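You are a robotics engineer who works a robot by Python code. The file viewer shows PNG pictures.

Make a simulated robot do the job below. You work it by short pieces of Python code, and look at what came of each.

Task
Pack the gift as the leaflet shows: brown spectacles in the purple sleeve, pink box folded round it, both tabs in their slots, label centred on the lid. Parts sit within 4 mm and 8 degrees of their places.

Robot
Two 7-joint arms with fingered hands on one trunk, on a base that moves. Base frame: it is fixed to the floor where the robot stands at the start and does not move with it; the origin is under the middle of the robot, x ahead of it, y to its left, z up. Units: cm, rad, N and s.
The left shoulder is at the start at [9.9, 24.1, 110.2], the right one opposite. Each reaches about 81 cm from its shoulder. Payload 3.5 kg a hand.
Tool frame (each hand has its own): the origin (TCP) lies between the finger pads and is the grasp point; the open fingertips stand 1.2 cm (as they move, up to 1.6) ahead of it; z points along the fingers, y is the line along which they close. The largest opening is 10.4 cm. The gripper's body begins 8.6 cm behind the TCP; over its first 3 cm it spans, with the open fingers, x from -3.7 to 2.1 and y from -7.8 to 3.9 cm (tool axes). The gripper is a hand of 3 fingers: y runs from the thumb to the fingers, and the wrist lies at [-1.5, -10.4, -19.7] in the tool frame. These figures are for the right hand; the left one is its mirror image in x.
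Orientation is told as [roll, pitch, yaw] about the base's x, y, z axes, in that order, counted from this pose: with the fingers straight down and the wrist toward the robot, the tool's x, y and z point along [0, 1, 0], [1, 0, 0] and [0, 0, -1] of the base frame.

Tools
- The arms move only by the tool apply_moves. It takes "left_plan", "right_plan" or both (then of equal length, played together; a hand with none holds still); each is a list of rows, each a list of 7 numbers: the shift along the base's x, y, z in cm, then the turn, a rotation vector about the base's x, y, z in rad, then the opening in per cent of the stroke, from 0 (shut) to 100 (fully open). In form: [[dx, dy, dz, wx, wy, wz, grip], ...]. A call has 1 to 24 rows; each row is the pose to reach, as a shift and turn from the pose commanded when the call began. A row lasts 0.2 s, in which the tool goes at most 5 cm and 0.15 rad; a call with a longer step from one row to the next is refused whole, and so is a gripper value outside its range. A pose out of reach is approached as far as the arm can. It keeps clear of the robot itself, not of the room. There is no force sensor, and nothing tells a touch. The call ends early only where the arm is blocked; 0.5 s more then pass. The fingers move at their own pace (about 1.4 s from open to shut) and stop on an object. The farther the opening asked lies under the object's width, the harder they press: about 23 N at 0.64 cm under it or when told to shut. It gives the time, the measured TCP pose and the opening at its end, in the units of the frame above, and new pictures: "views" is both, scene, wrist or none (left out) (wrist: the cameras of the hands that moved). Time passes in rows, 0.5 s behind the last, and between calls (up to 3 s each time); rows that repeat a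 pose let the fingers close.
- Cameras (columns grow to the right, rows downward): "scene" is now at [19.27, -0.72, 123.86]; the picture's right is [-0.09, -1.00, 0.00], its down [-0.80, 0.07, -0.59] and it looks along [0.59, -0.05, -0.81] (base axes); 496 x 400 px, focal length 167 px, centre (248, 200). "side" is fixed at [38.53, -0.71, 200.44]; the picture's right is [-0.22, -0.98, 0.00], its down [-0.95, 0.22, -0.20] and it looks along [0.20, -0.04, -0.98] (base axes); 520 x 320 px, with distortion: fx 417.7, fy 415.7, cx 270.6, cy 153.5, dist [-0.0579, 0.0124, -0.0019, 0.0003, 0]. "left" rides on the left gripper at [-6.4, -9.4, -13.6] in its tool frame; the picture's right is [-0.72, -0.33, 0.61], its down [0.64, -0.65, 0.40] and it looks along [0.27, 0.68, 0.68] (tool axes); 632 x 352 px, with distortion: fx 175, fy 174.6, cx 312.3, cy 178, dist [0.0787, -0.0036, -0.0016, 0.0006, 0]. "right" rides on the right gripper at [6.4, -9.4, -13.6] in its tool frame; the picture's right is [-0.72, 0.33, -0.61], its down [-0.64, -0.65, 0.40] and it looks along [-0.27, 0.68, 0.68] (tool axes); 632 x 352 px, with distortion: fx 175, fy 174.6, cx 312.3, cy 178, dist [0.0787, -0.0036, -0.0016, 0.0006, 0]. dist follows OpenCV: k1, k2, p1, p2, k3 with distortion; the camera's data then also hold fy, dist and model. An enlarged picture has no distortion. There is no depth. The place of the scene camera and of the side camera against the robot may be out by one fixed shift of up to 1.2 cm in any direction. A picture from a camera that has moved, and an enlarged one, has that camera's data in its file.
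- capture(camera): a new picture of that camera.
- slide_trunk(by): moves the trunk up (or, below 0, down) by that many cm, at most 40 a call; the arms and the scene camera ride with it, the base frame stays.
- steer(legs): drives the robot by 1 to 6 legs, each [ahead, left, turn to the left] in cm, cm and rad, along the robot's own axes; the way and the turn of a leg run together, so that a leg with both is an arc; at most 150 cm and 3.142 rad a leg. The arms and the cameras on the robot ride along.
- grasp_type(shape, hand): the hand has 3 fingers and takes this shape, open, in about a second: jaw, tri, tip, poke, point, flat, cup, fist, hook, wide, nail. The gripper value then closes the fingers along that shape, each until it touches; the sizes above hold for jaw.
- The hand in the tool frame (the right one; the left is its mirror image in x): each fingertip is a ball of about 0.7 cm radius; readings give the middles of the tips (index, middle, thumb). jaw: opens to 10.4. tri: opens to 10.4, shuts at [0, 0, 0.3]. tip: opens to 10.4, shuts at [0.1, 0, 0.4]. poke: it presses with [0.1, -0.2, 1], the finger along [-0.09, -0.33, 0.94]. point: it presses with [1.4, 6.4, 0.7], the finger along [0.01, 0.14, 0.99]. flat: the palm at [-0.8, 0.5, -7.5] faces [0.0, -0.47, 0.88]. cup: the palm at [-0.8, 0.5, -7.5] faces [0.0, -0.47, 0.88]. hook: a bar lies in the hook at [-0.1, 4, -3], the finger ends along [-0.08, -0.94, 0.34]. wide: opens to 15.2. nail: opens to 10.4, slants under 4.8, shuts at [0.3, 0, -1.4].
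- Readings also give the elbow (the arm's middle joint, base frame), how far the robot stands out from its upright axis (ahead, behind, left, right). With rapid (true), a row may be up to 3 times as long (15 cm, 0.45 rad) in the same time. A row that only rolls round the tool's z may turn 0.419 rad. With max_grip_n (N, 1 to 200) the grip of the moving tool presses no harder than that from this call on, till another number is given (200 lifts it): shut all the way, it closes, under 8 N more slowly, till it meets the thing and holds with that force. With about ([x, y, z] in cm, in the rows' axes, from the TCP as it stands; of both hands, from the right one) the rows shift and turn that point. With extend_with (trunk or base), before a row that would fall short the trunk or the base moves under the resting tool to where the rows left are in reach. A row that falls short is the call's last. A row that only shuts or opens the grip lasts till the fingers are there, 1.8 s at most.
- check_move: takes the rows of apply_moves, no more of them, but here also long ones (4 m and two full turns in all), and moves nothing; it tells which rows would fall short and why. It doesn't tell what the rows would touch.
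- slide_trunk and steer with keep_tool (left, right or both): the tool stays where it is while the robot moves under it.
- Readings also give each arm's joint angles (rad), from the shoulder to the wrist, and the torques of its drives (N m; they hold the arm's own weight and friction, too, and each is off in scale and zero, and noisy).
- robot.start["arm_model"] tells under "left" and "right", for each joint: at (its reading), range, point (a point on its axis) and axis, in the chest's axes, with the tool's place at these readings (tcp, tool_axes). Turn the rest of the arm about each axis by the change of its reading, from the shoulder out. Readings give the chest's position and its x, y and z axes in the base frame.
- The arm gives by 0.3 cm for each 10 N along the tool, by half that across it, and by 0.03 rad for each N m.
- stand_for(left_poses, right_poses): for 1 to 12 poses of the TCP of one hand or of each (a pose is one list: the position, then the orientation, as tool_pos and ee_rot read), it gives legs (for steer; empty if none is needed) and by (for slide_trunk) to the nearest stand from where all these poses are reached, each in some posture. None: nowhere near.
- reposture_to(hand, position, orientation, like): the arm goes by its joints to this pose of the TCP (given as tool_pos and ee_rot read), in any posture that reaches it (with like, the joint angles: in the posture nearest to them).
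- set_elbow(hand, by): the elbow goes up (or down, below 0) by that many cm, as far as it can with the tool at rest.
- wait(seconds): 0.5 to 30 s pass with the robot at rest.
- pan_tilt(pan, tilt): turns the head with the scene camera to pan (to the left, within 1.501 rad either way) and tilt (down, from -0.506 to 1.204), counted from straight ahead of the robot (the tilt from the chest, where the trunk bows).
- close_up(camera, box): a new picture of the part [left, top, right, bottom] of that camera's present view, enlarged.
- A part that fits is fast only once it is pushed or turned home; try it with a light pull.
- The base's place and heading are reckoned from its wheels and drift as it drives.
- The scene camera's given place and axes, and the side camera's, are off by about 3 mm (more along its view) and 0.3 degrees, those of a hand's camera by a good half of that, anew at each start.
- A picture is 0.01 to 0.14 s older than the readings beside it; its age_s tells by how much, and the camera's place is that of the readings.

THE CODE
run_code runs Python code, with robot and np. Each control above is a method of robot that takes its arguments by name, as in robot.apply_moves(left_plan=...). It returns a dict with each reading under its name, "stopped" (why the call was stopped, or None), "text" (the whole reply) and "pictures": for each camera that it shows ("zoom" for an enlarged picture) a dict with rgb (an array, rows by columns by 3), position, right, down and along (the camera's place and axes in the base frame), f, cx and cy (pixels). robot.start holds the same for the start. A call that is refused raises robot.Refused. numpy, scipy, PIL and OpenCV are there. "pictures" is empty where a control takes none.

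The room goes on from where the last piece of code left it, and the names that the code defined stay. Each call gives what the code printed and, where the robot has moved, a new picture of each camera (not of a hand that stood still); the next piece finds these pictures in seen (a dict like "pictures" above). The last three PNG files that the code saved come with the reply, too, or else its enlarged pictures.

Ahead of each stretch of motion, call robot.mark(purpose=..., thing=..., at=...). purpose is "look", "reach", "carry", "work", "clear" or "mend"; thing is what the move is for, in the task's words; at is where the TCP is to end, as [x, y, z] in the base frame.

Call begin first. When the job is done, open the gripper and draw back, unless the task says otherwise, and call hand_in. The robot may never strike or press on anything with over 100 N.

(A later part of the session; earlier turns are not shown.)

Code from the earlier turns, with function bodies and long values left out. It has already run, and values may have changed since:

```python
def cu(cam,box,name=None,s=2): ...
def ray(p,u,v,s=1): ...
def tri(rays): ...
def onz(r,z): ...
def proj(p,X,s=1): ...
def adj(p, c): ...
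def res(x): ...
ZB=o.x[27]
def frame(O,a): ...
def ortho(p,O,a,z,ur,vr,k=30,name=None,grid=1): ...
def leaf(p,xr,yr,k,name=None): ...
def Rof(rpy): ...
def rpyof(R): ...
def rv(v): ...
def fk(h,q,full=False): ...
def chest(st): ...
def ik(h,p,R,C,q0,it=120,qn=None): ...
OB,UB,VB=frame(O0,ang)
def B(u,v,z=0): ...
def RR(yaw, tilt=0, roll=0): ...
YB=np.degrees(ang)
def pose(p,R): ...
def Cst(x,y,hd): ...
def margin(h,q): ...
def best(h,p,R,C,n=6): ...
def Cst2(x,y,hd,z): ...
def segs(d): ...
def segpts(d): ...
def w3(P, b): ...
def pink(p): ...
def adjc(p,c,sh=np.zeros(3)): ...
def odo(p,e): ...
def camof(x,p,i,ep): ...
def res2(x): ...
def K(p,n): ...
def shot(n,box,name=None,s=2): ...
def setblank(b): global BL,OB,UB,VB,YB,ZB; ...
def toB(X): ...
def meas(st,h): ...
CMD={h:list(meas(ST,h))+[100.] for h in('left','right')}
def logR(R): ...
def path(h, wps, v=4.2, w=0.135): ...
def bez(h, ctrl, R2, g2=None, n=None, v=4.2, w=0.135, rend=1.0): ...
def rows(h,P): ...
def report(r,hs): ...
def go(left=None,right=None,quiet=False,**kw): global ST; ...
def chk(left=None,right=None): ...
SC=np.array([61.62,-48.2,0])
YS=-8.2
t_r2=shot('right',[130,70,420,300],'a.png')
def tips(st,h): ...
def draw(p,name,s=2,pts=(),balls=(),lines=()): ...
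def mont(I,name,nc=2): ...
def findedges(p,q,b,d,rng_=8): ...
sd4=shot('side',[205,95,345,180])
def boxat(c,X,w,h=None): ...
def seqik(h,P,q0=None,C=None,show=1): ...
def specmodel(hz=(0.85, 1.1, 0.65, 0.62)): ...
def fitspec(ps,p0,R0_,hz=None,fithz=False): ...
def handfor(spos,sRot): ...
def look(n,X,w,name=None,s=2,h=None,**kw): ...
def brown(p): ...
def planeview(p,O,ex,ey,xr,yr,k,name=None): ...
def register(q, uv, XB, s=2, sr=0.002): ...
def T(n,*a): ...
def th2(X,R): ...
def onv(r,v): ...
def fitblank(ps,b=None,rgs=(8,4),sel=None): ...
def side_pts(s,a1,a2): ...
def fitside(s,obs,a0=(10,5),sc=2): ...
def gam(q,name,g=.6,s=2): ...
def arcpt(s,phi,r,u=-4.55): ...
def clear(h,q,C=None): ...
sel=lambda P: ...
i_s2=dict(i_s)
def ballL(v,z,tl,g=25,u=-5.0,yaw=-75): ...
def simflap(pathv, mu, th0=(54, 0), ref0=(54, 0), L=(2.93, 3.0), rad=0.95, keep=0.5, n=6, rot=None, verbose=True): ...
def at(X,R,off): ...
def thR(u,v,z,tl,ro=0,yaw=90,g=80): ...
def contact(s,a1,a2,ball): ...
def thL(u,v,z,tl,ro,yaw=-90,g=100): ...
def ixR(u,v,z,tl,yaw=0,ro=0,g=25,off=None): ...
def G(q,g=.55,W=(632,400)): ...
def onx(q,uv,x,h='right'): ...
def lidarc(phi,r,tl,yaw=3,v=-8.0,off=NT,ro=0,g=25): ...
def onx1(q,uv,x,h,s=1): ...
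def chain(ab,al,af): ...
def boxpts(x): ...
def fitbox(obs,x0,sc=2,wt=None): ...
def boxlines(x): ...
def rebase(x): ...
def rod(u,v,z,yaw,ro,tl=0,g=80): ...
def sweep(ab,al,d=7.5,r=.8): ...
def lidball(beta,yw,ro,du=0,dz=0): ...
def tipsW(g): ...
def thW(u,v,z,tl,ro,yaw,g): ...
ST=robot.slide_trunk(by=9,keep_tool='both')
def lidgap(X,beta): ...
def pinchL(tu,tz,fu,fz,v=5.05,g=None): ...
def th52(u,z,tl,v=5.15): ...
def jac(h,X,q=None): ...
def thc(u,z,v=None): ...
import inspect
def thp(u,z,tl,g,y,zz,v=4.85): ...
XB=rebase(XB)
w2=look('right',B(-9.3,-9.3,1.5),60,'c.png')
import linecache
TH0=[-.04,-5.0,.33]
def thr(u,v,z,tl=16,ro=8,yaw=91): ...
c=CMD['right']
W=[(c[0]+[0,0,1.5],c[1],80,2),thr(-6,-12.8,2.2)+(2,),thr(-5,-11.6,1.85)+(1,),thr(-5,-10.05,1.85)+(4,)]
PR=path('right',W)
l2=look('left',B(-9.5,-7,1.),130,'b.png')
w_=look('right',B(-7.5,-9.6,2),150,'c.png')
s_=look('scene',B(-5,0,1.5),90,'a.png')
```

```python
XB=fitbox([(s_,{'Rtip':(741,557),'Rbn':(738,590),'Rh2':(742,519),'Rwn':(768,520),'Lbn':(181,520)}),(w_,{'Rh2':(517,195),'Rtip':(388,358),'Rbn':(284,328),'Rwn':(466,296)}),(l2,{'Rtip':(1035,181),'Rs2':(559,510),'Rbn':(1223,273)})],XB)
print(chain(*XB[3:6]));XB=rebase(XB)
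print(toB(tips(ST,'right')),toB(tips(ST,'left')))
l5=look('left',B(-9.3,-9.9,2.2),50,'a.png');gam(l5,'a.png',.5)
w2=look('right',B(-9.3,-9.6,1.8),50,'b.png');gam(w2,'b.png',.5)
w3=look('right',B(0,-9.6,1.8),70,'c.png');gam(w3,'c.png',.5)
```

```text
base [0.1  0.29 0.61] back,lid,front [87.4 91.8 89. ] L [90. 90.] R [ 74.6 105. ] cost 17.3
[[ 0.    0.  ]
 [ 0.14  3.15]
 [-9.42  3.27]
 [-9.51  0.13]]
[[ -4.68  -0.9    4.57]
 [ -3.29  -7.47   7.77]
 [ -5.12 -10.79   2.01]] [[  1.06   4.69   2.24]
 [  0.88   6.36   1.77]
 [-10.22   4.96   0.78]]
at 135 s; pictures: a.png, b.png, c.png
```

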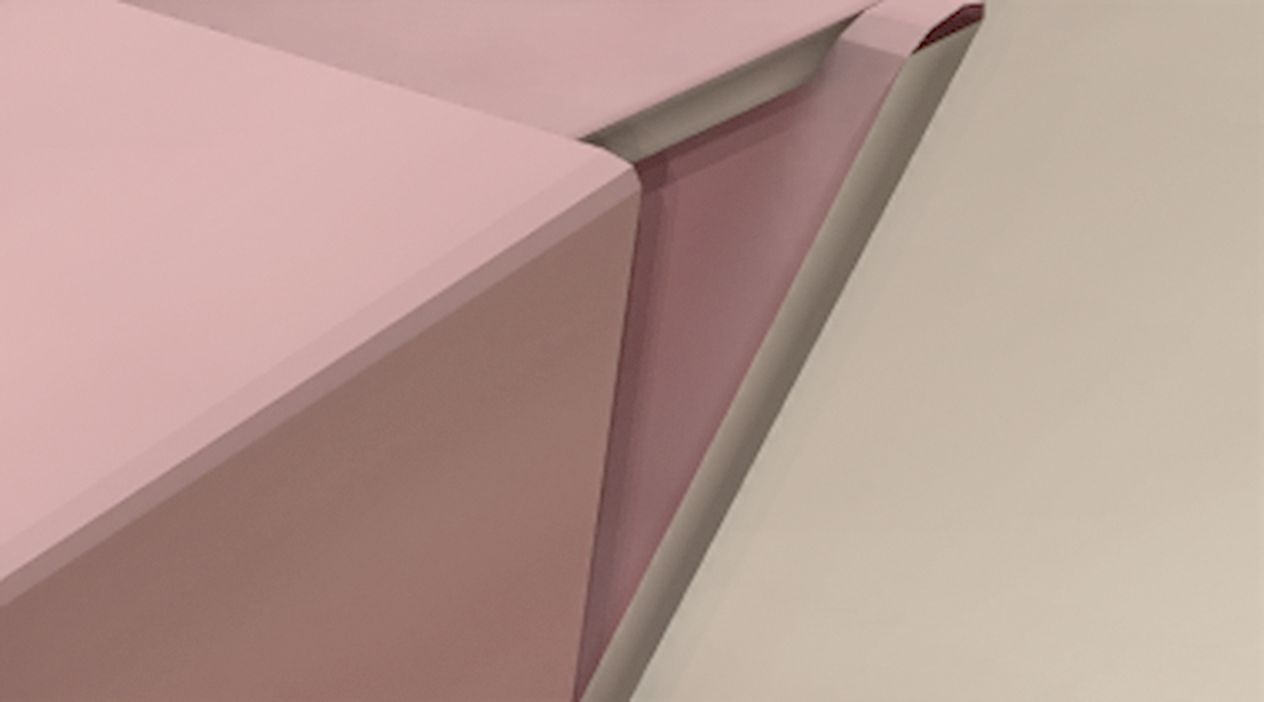

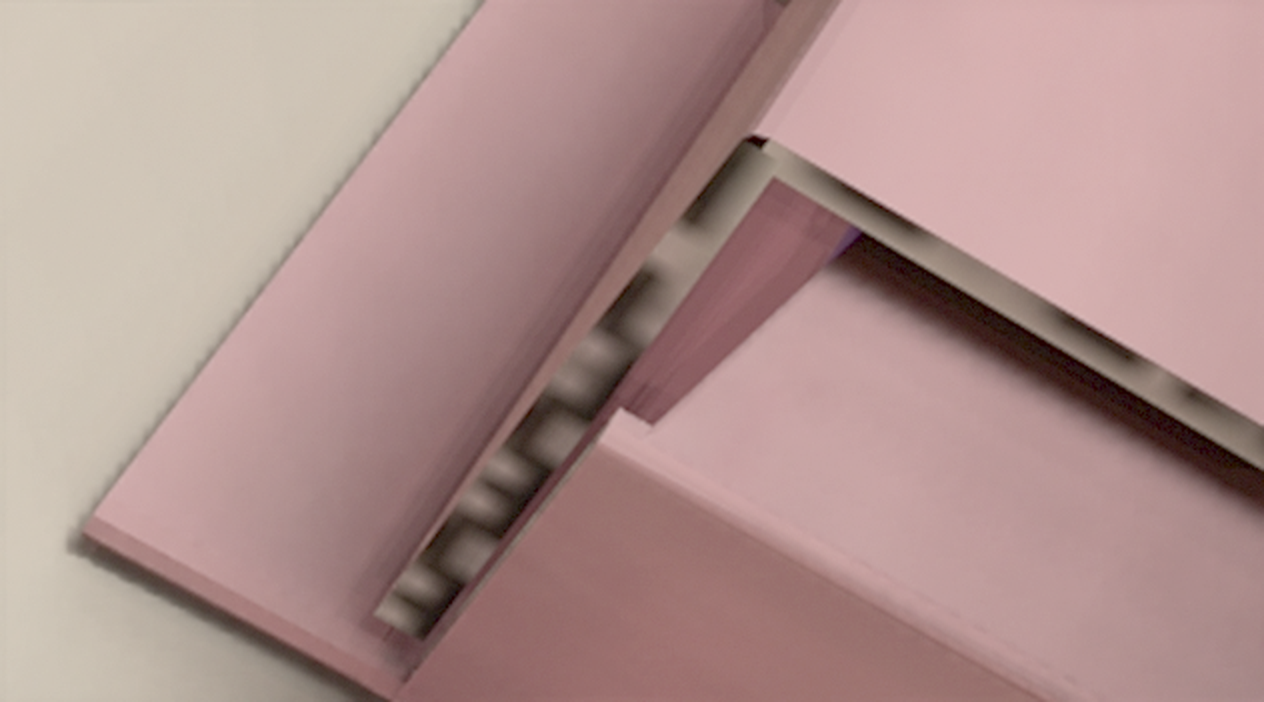

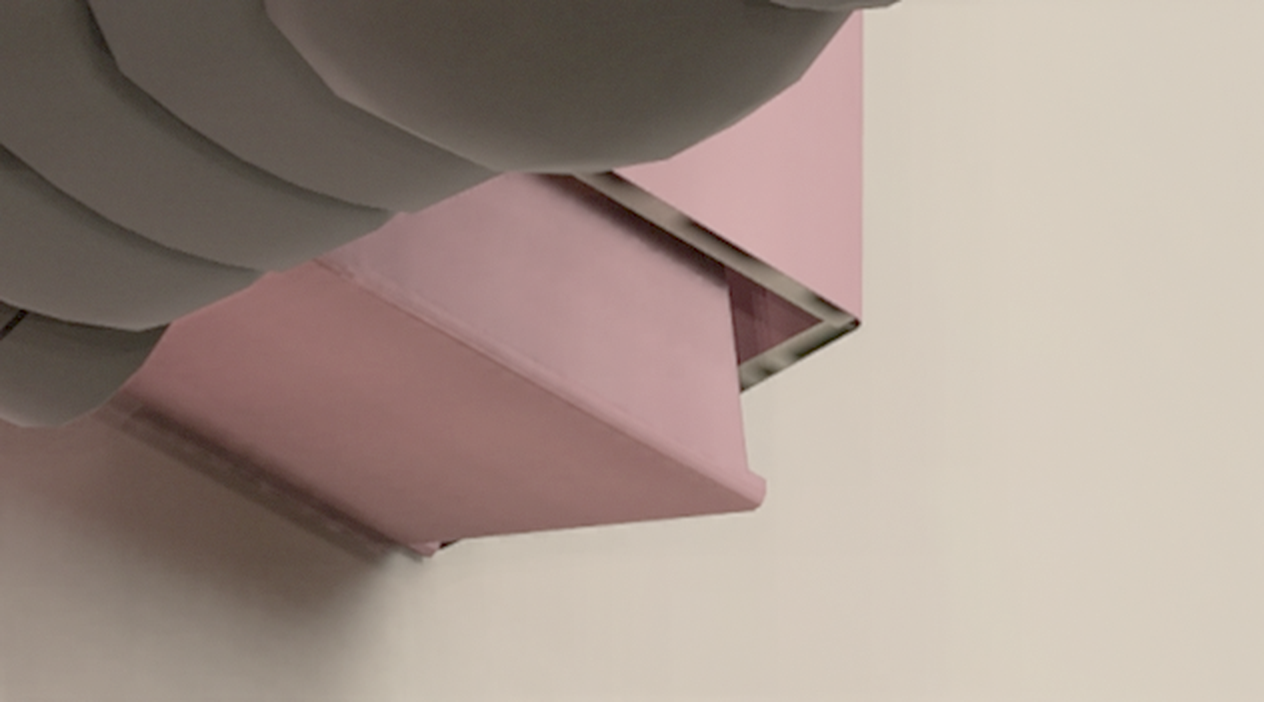

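```python
c=CMD['right'];p=c[0]+1.05*VB+[0,0,.1]
robot.mark(purpose='work',thing='right side wall of the pink box',at=p.tolist())
r=go(right=path('right',[(p,None,80,4)]))
print(toB(tips(ST,'right')),toB(tips(ST,'left')))
l2=look('left',B(-9.5,-7,1.5),150,'b.png');gam(l2,'b.png',.5)
w_=look('right',B(-7.5,-9.3,2),150,'c.png');gam(w_,'c.png',.55)
s_=look('scene',B(-5,0,1.5),90,'a.png')
```

```text
t 136.4 stopped None
right tcp [ 63.05 -11.    88.76] inB [-4.82 -4.93  3.5 ] err [-0.01 -0.47 -0.13] roterr [-0.24  0.2  -0.09] w 8.08 
  tips [[0.0, 4.94, 0.38], [-0.89, -0.46, -4.66], [0.05, -5.16, 0.2]] 
  q [1.108, 0.503, -1.587, 1.487, 1.824, -0.49, -0.721] tau [12.38, -4.22, 6.44, 3.09, 0.57, 1.89, -0.06] elbow [38.27, -42.62, 113.89]
[[-4.7  -0.07  4.46]
 [-3.32 -6.63  7.69]
 [-5.07 -9.84  1.94]] [[  1.28   4.85   2.37]
 [  1.1    6.51   1.91]
 [-10.01   5.28   0.94]]
at 136 s; pictures: scene, right, side, b.png, c.png, a.png
```

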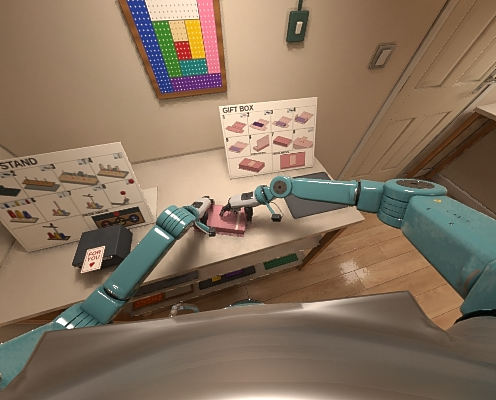

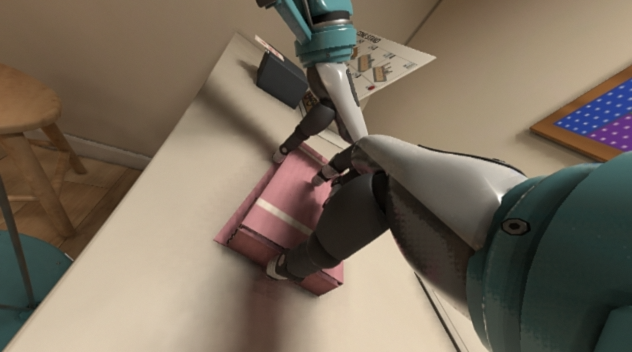

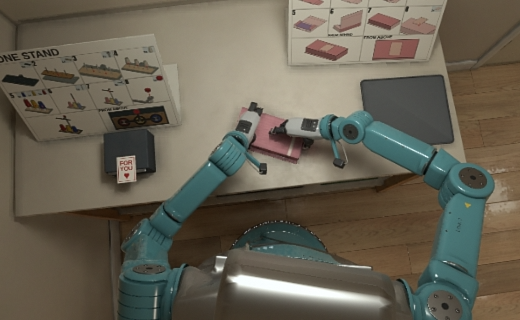

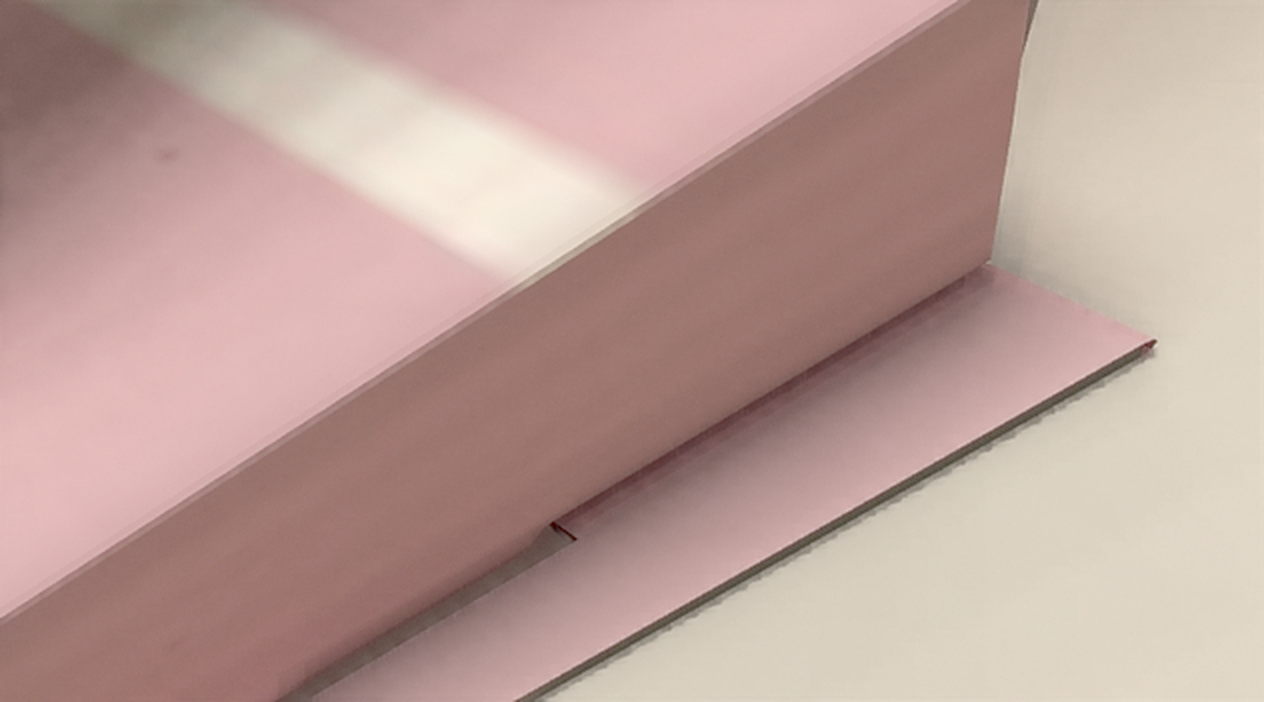

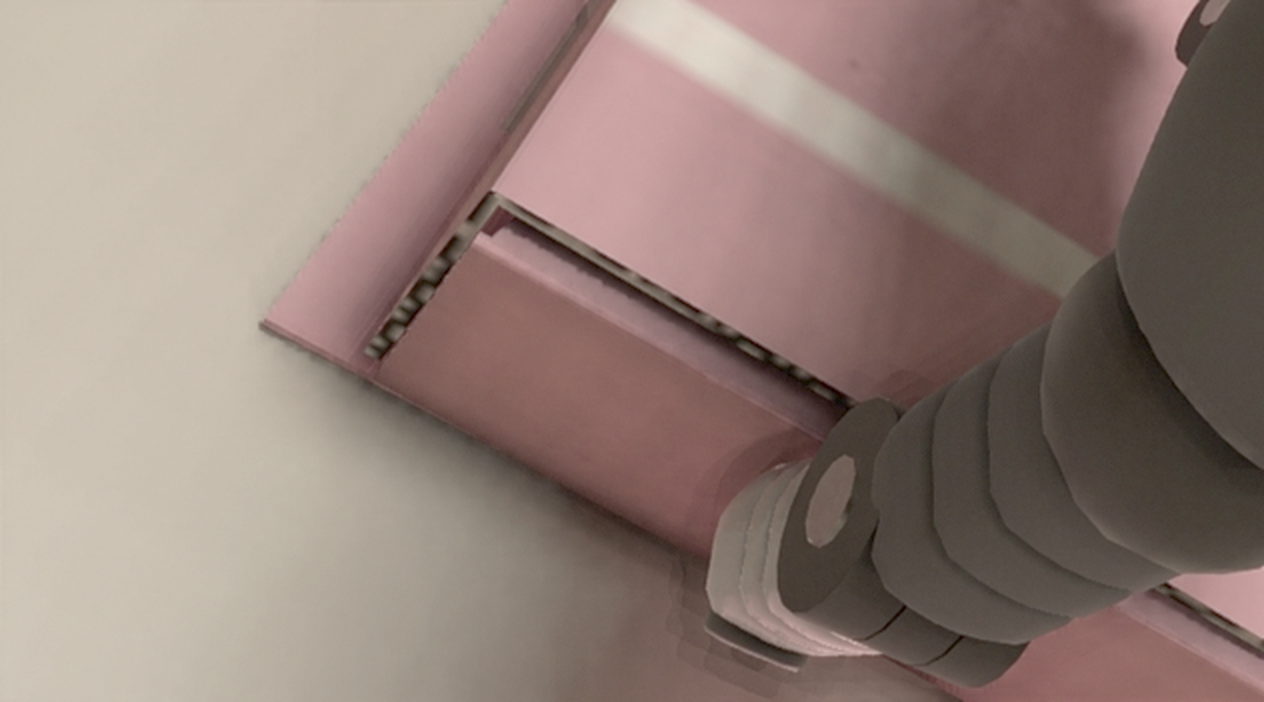

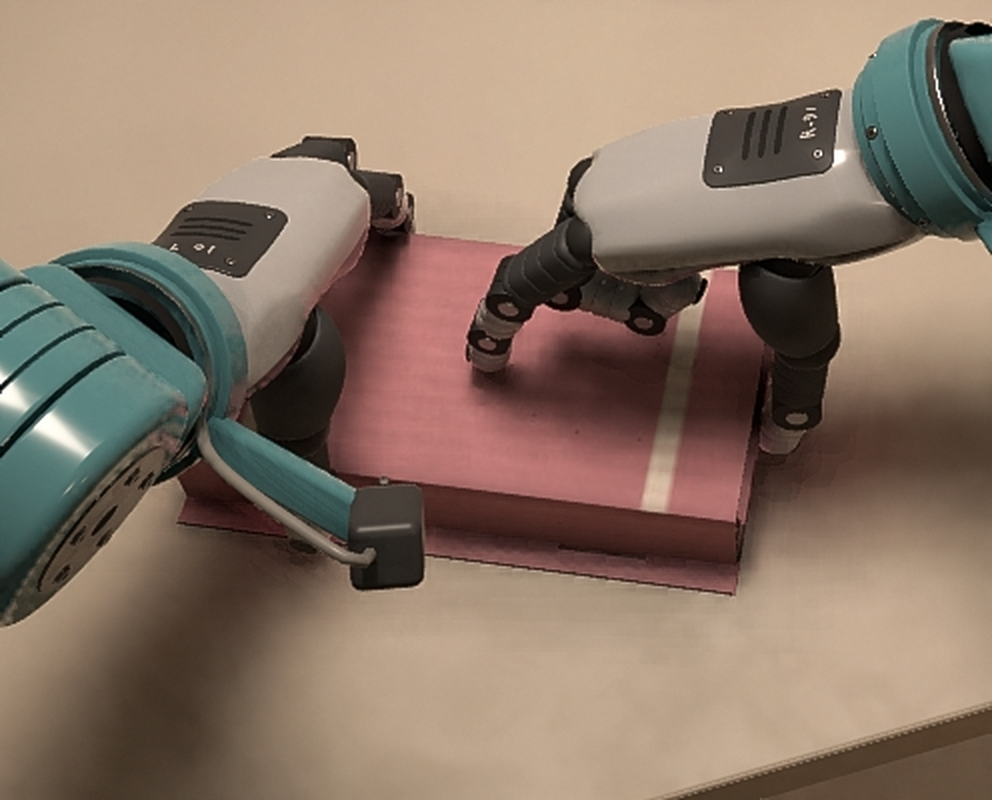

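```python
c=CMD['right'];p=c[0]+.65*VB+[0,0,-.05]
robot.mark(purpose='work',thing='right side wall of the pink box',at=p.tolist())
r=go(right=path('right',[(p,None,80,3)]))
print(toB(tips(ST,'right')),toB(tips(ST,'left')))
l2=look('left',B(-9.5,-6.5,1.5),150,'b.png');gam(l2,'b.png',.5)
w_=look('right',B(-8.5,-9.,2),80,'c.png');gam(w_,'c.png',.55)
s_=look('scene',B(-5,0,1.5),90,'a.png')
```

```text
t 137.5 stopped None
right tcp [ 63.3  -10.73  88.74] inB [-4.74 -4.57  3.48] err [-0.08 -0.77 -0.1 ] roterr [-0.49  0.35  0.08] w 8.21 
  tips [[0.0, 4.94, 0.38], [-0.89, -0.46, -4.66], [-0.04, -5.24, 0.31]] 
  q [1.114, 0.485, -1.592, 1.477, 1.815, -0.49, -0.705] tau [12.32, -5.58, 6.35, 3.45, 0.56, 2.21, 0.06] elbow [38.51, -42.53, 113.86]
[[-4.64  0.29  4.42]
 [-3.23 -6.24  7.68]
 [-4.9  -9.54  1.8 ]] [[ 1.27  4.94  2.39]
 [ 1.08  6.6   1.93]
 [-9.91  5.24  0.98]]
at 138 s; pictures: scene, right, side, b.png, c.png, a.png
```

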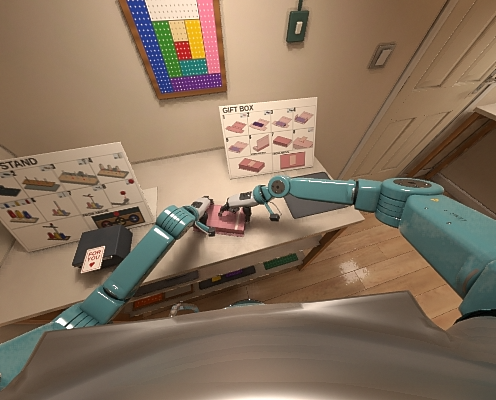

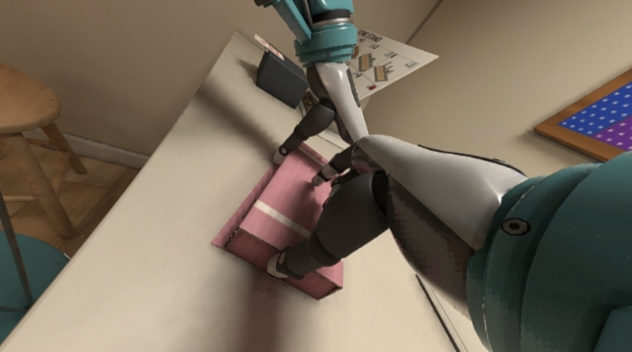

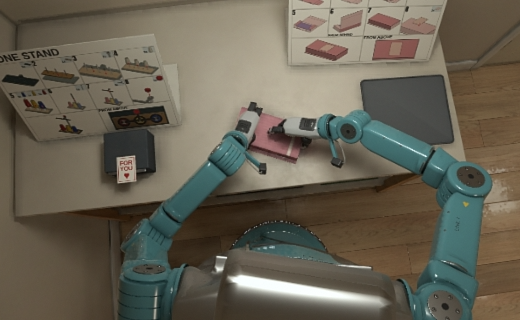

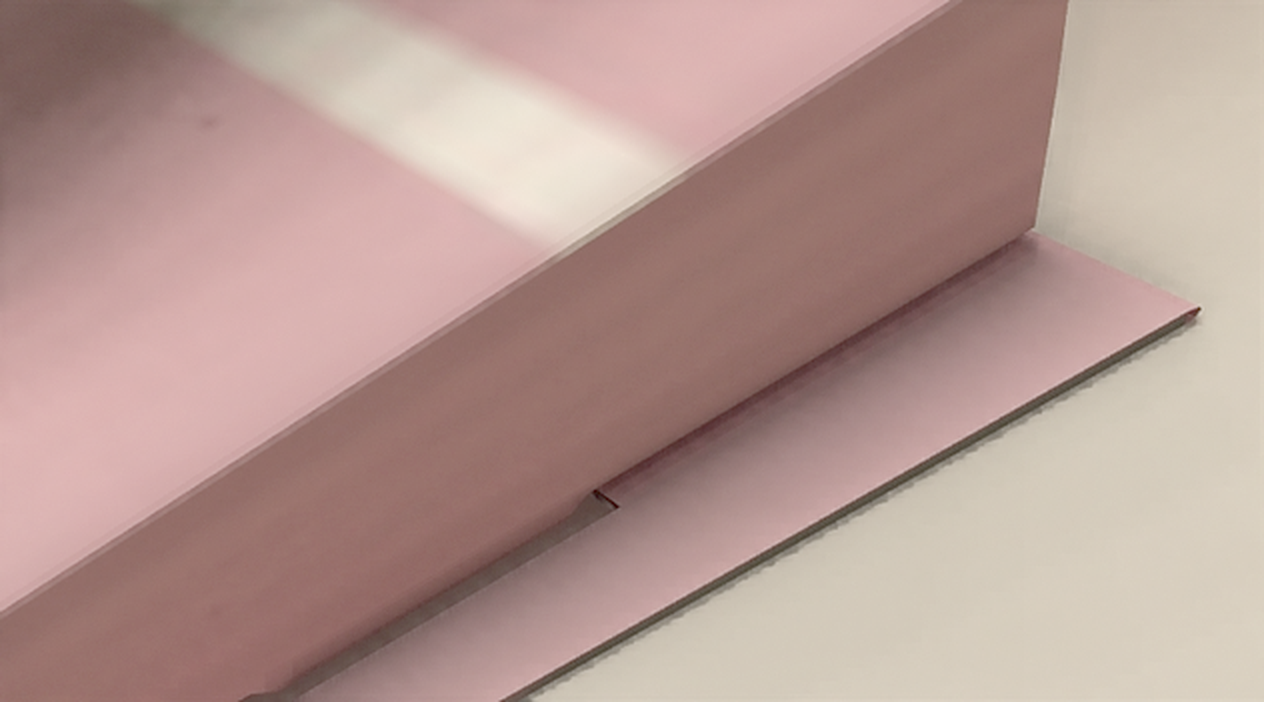

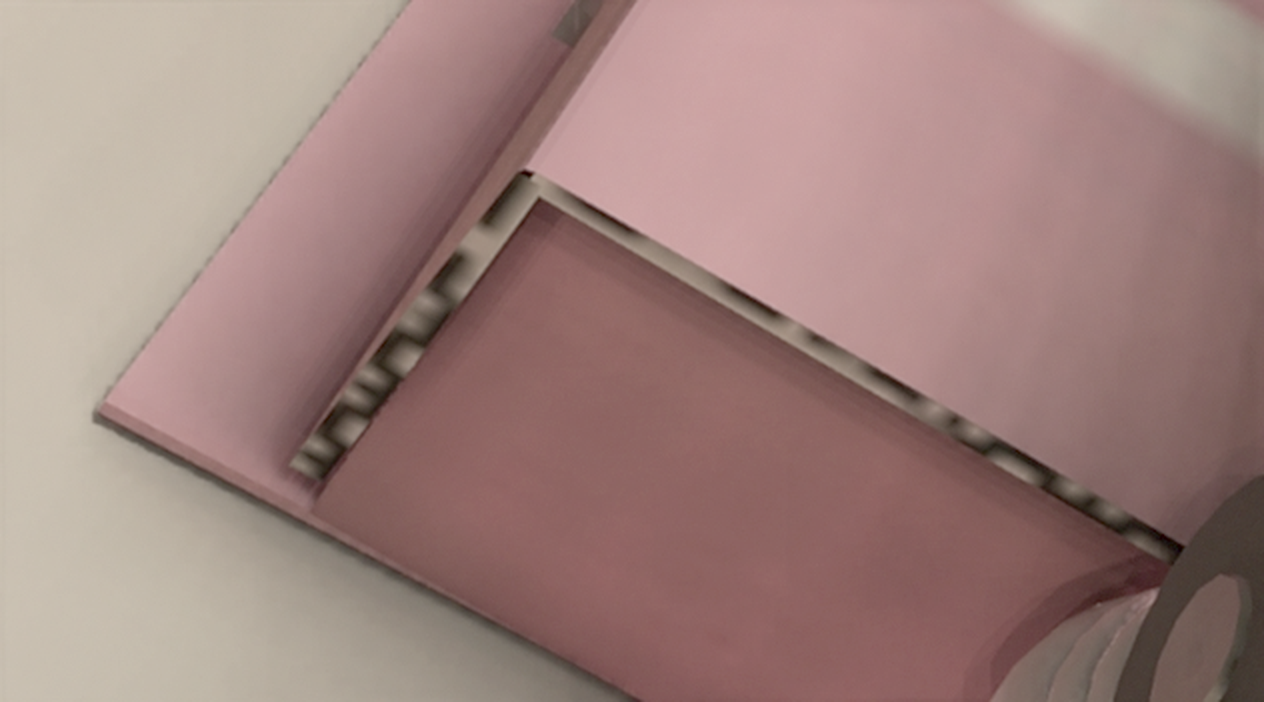

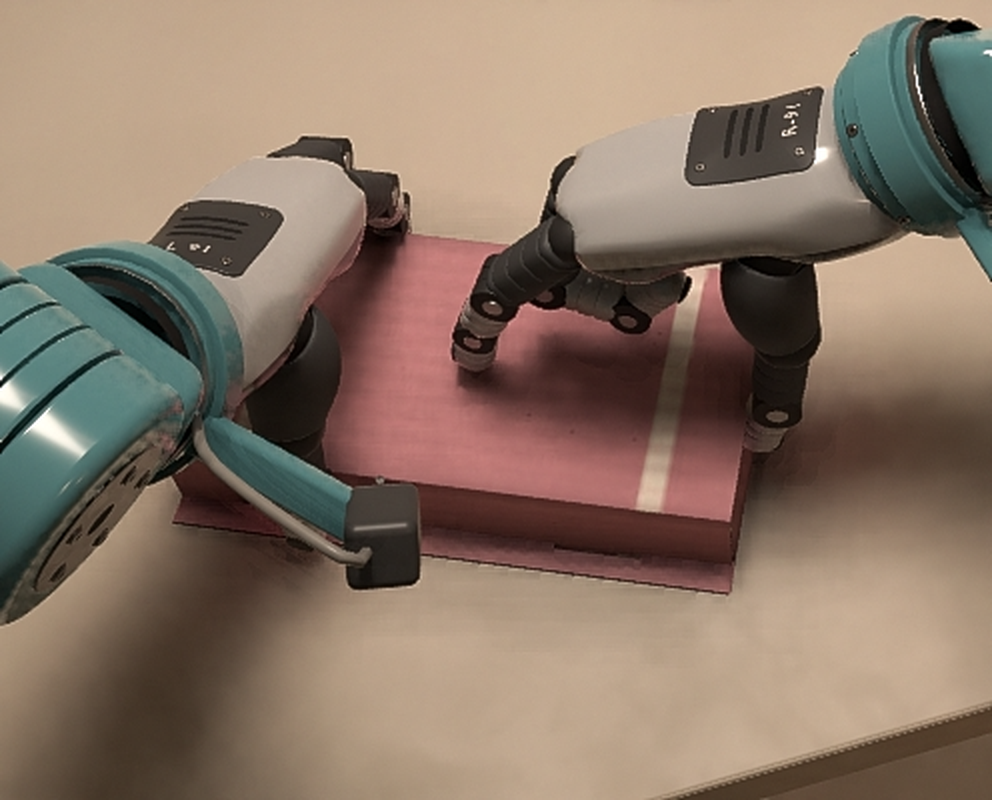

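```python
c=CMD['right'];p=c[0]-2.6*VB+[0,0,.5]
robot.mark(purpose='clear',thing='right side wall of the pink box',at=p.tolist())
r=go(right=path('right',[(p,None,80,3)]))
print(toB(tips(ST,'right')),toB(tips(ST,'left')))
l2=look('left',B(-9.5,-6.5,1.5),150,'b.png');gam(l2,'b.png',.5)
w_=look('right',B(-8.5,-9.,2),80,'c.png');gam(w_,'c.png',.55)
s_=look('scene',B(-5,0,1.5),90,'a.png')
```

```text
t 138.8 stopped None
right tcp [ 62.39 -12.36  89.38] inB [-4.72 -6.44  4.12] err [ 0.3  -0.14  0.04] roterr [ 0.26 -0.18 -0.1 ] w 7.9 
  tips [[0.0, 4.94, 0.38], [-0.89, -0.46, -4.66], [-0.12, -3.86, 0.38]] 
  q [1.096, 0.559, -1.562, 1.536, 1.833, -0.503, -0.742] tau [11.42, -1.18, 6.16, 2.55, 0.57, 0.59, 0.03] elbow [36.57, -44.04, 114.17]
[[ -4.6   -1.59   5.13]
 [ -3.22  -8.18   8.3 ]
 [ -4.78 -10.04   2.67]] [[  1.07   4.61   2.36]
 [  0.86   6.21   1.93]
 [-10.2    4.46   0.95]]
at 139 s; pictures: scene, right, left, side, b.png, c.png, a.png
```

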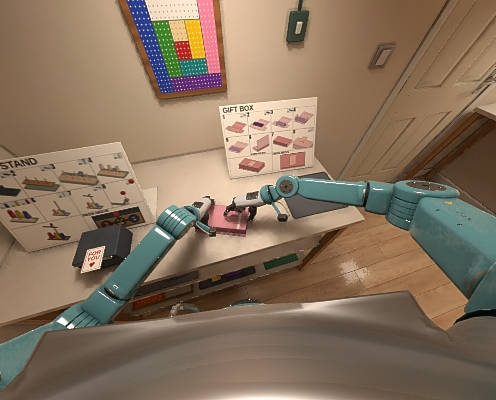

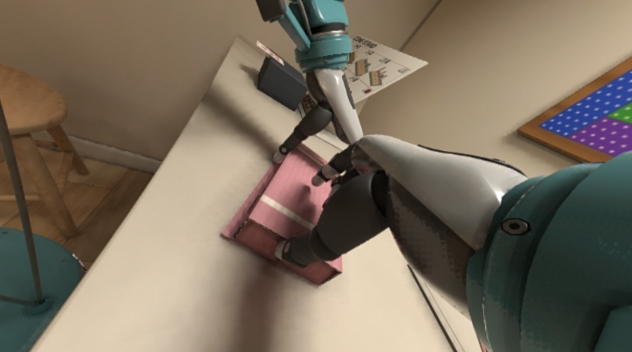

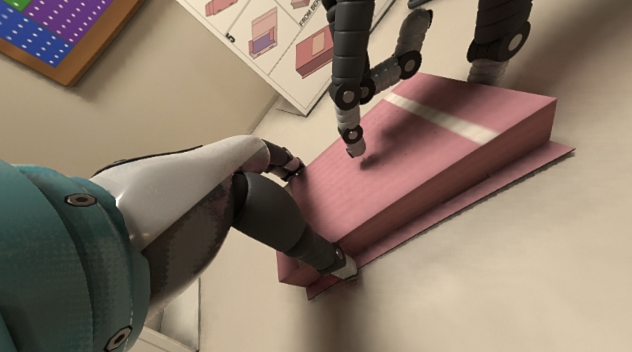

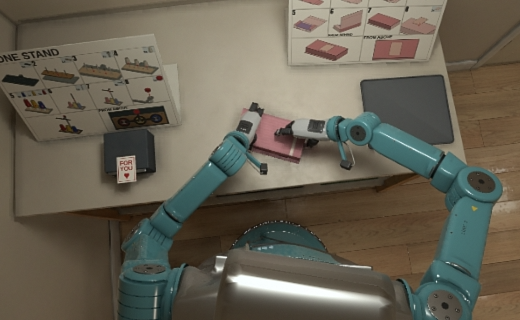

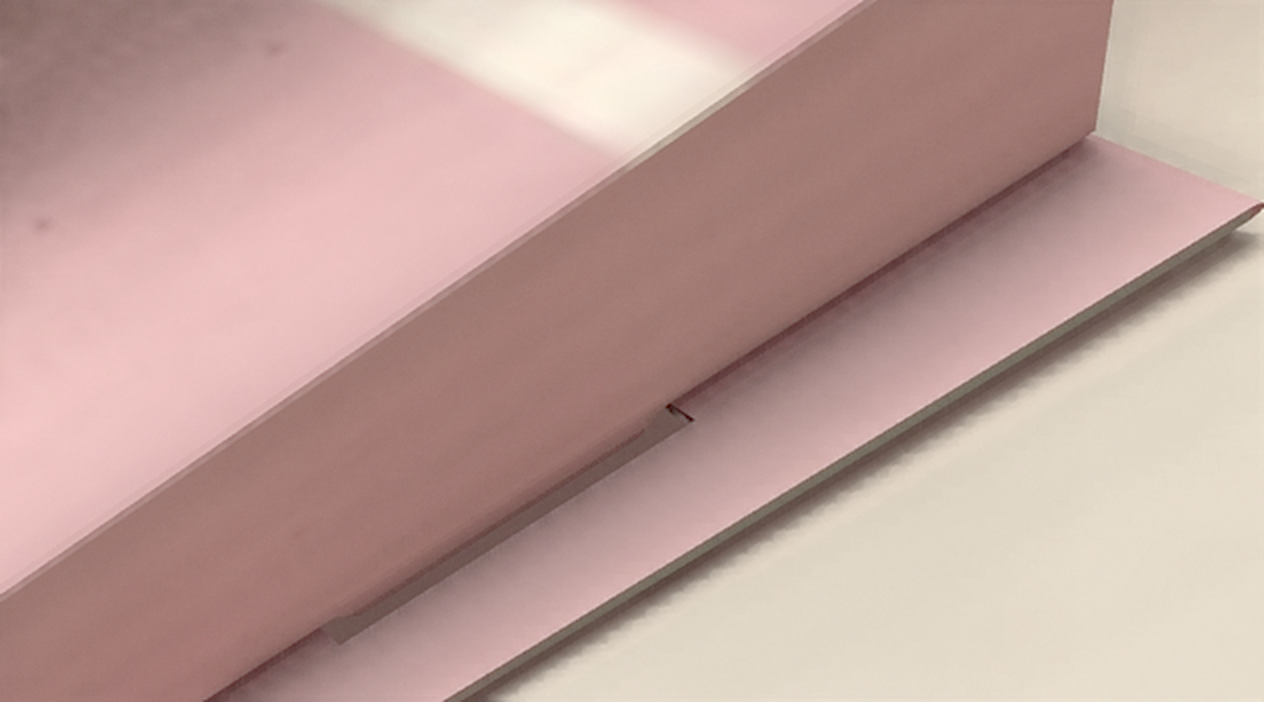

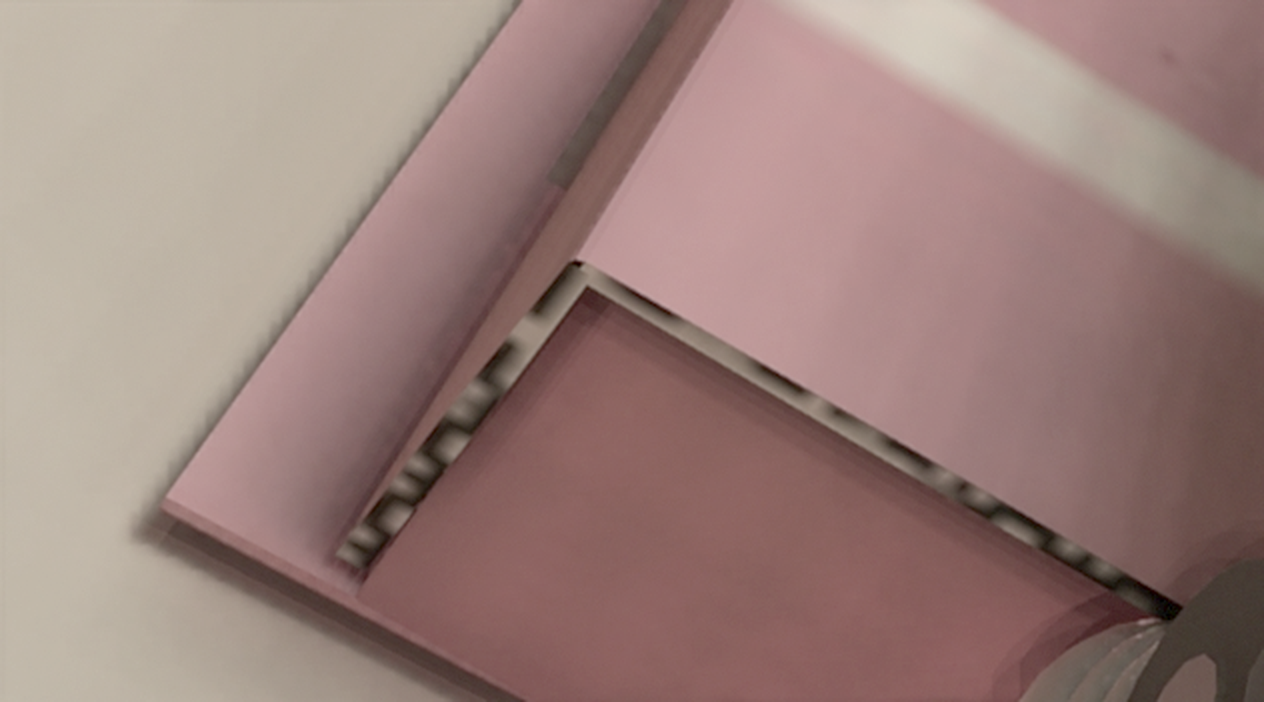

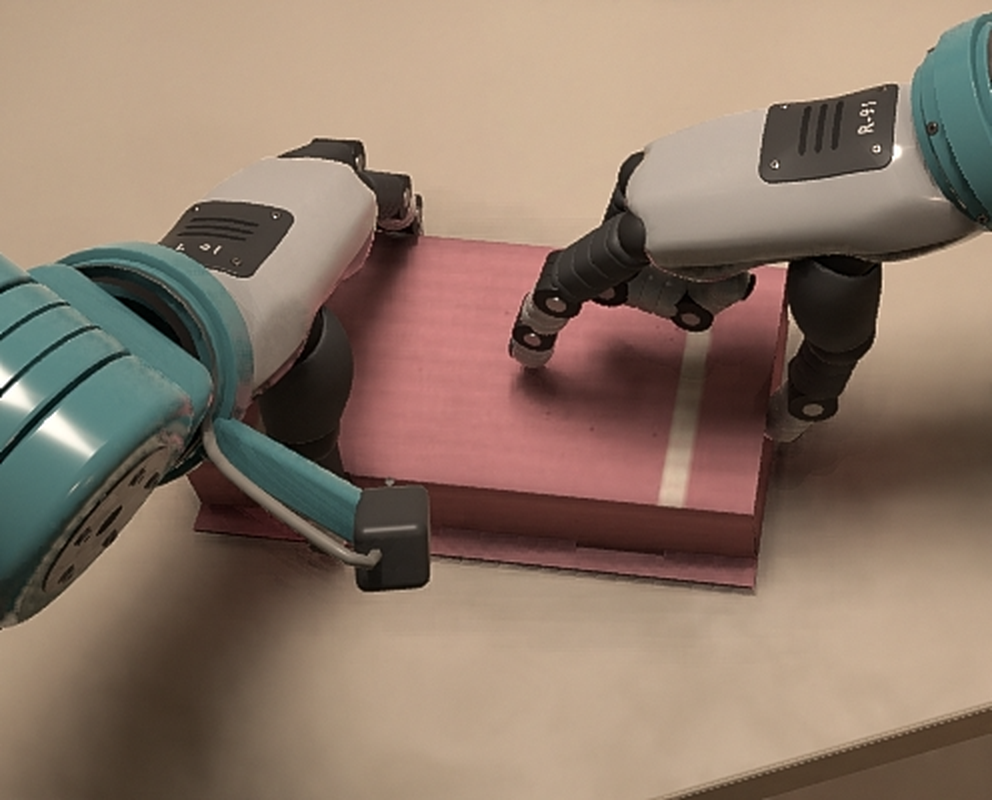

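```python
c=CMD['right'];p=c[0]-1.5*VB+[0,0,-.3]
robot.mark(purpose='clear',thing='right side wall of the pink box',at=p.tolist())
r=go(right=path('right',[(p,None,90,3)]))
print(toB(tips(ST,'right')),toB(tips(ST,'left')))
l2=look('left',B(-9.5,-6.5,1.5),170,'b.png');gam(l2,'b.png',.5)
w_=look('right',B(-8.5,-9.5,2),80,'c.png');gam(w_,'c.png',.55)
s_=look('scene',B(-5,0,1.5),90,'a.png')
```

```text
t 139.8 stopped None
right tcp [ 61.52 -13.72  89.05] inB [-4.79 -8.05  3.79] err [ 0.18 -0.2   0.01] roterr [ 0.26 -0.18 -0.1 ] w 9.41 
  tips [[0.05, 5.41, 0.34], [-0.89, -0.46, -4.66], [-0.02, -5.58, 0.28]] 
  q [1.072, 0.599, -1.543, 1.557, 1.848, -0.513, -0.782] tau [10.9, 0.63, 5.06, 2.01, 0.4, 0.41, 0.03] elbow [35.81, -44.84, 114.14]
[[ -4.71  -2.76   4.98]
 [ -3.3   -9.79   7.97]
 [ -5.   -13.33   1.97]] [[  1.     4.59   2.24]
 [  0.97   6.17   1.85]
 [-10.19   4.61   0.84]]
at 140 s; pictures: scene, right, side, b.png, c.png, a.png
```

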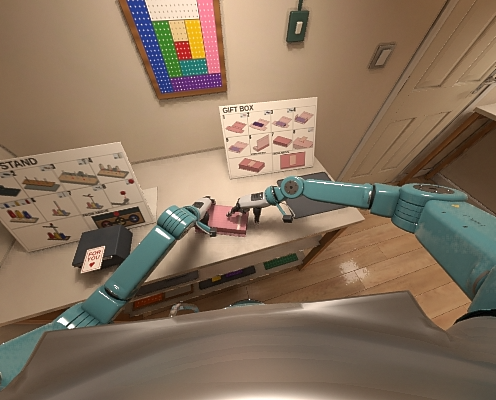

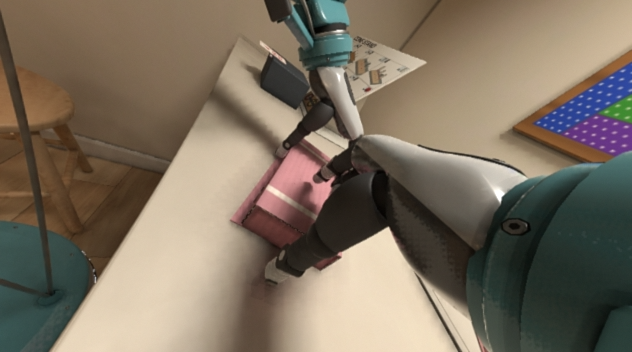

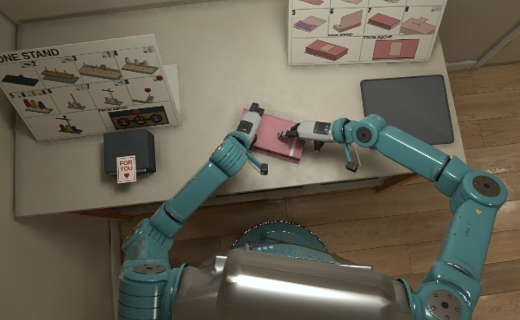

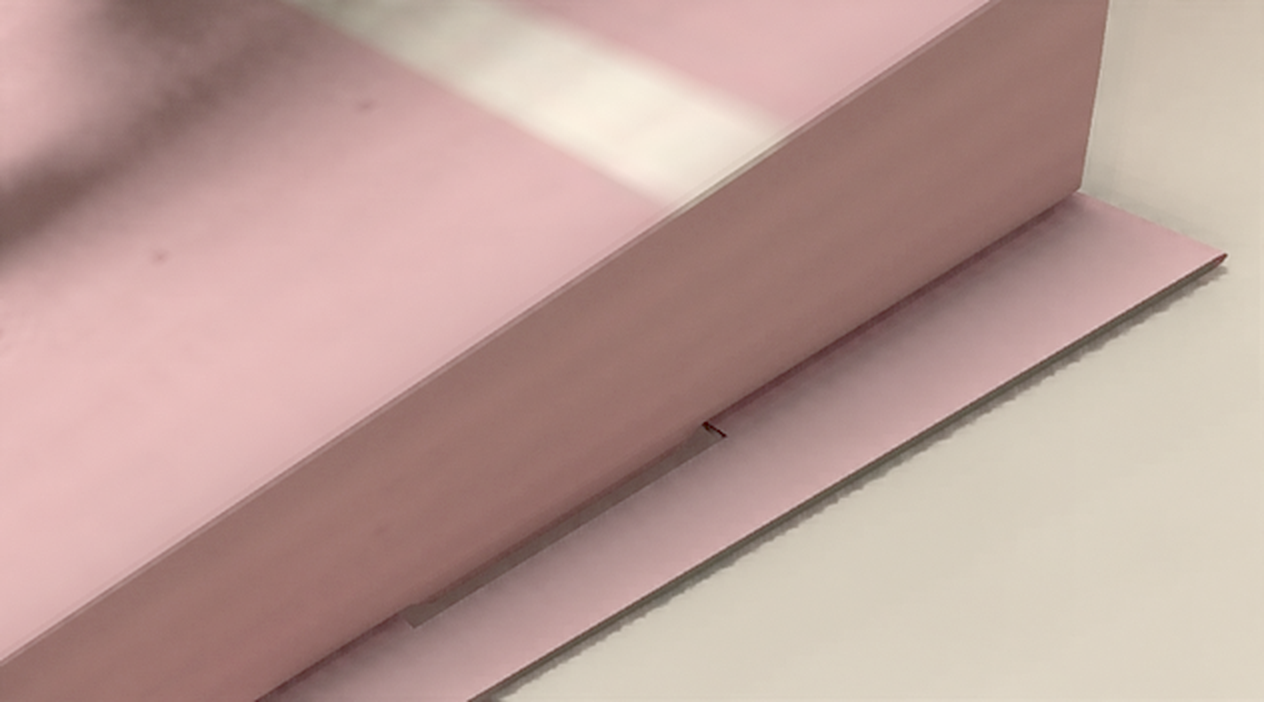

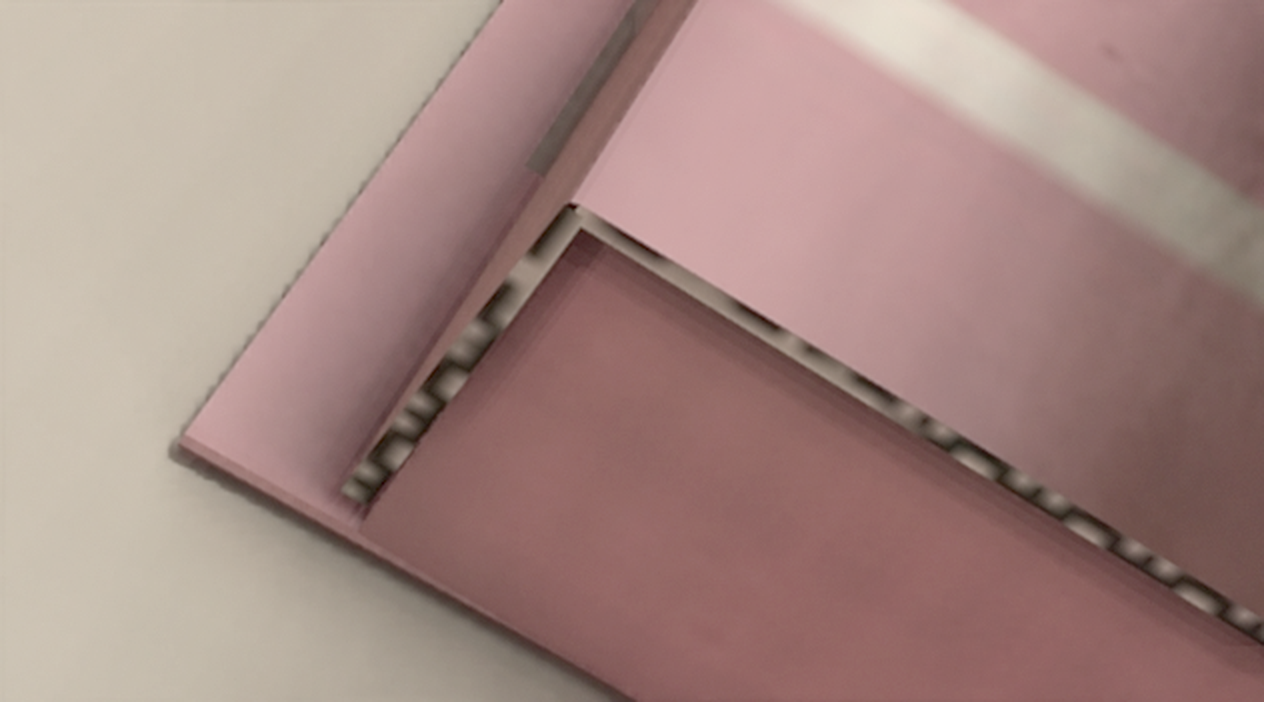

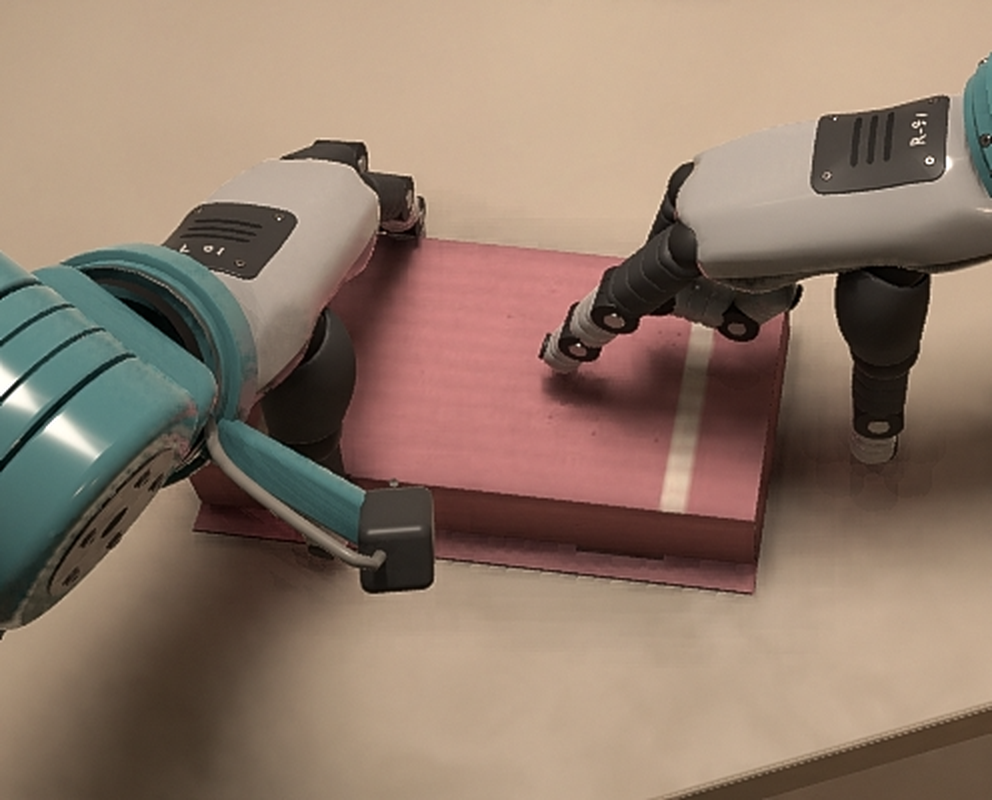

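```python
LC0=np.array([63.5,33.1,92.5])
ds=look('scene',LC0,70,'a.png');dd=look('side',LC0,70,'b.png')
print(ds['position'],dd['position'])
ds2=look('scene',LC0,36,'c.png')
```

```text
[ 31.96  -3.87 142.96] [ 37.49  -0.41 201.01]
at 140 s; pictures: a.png, b.png, c.png
```

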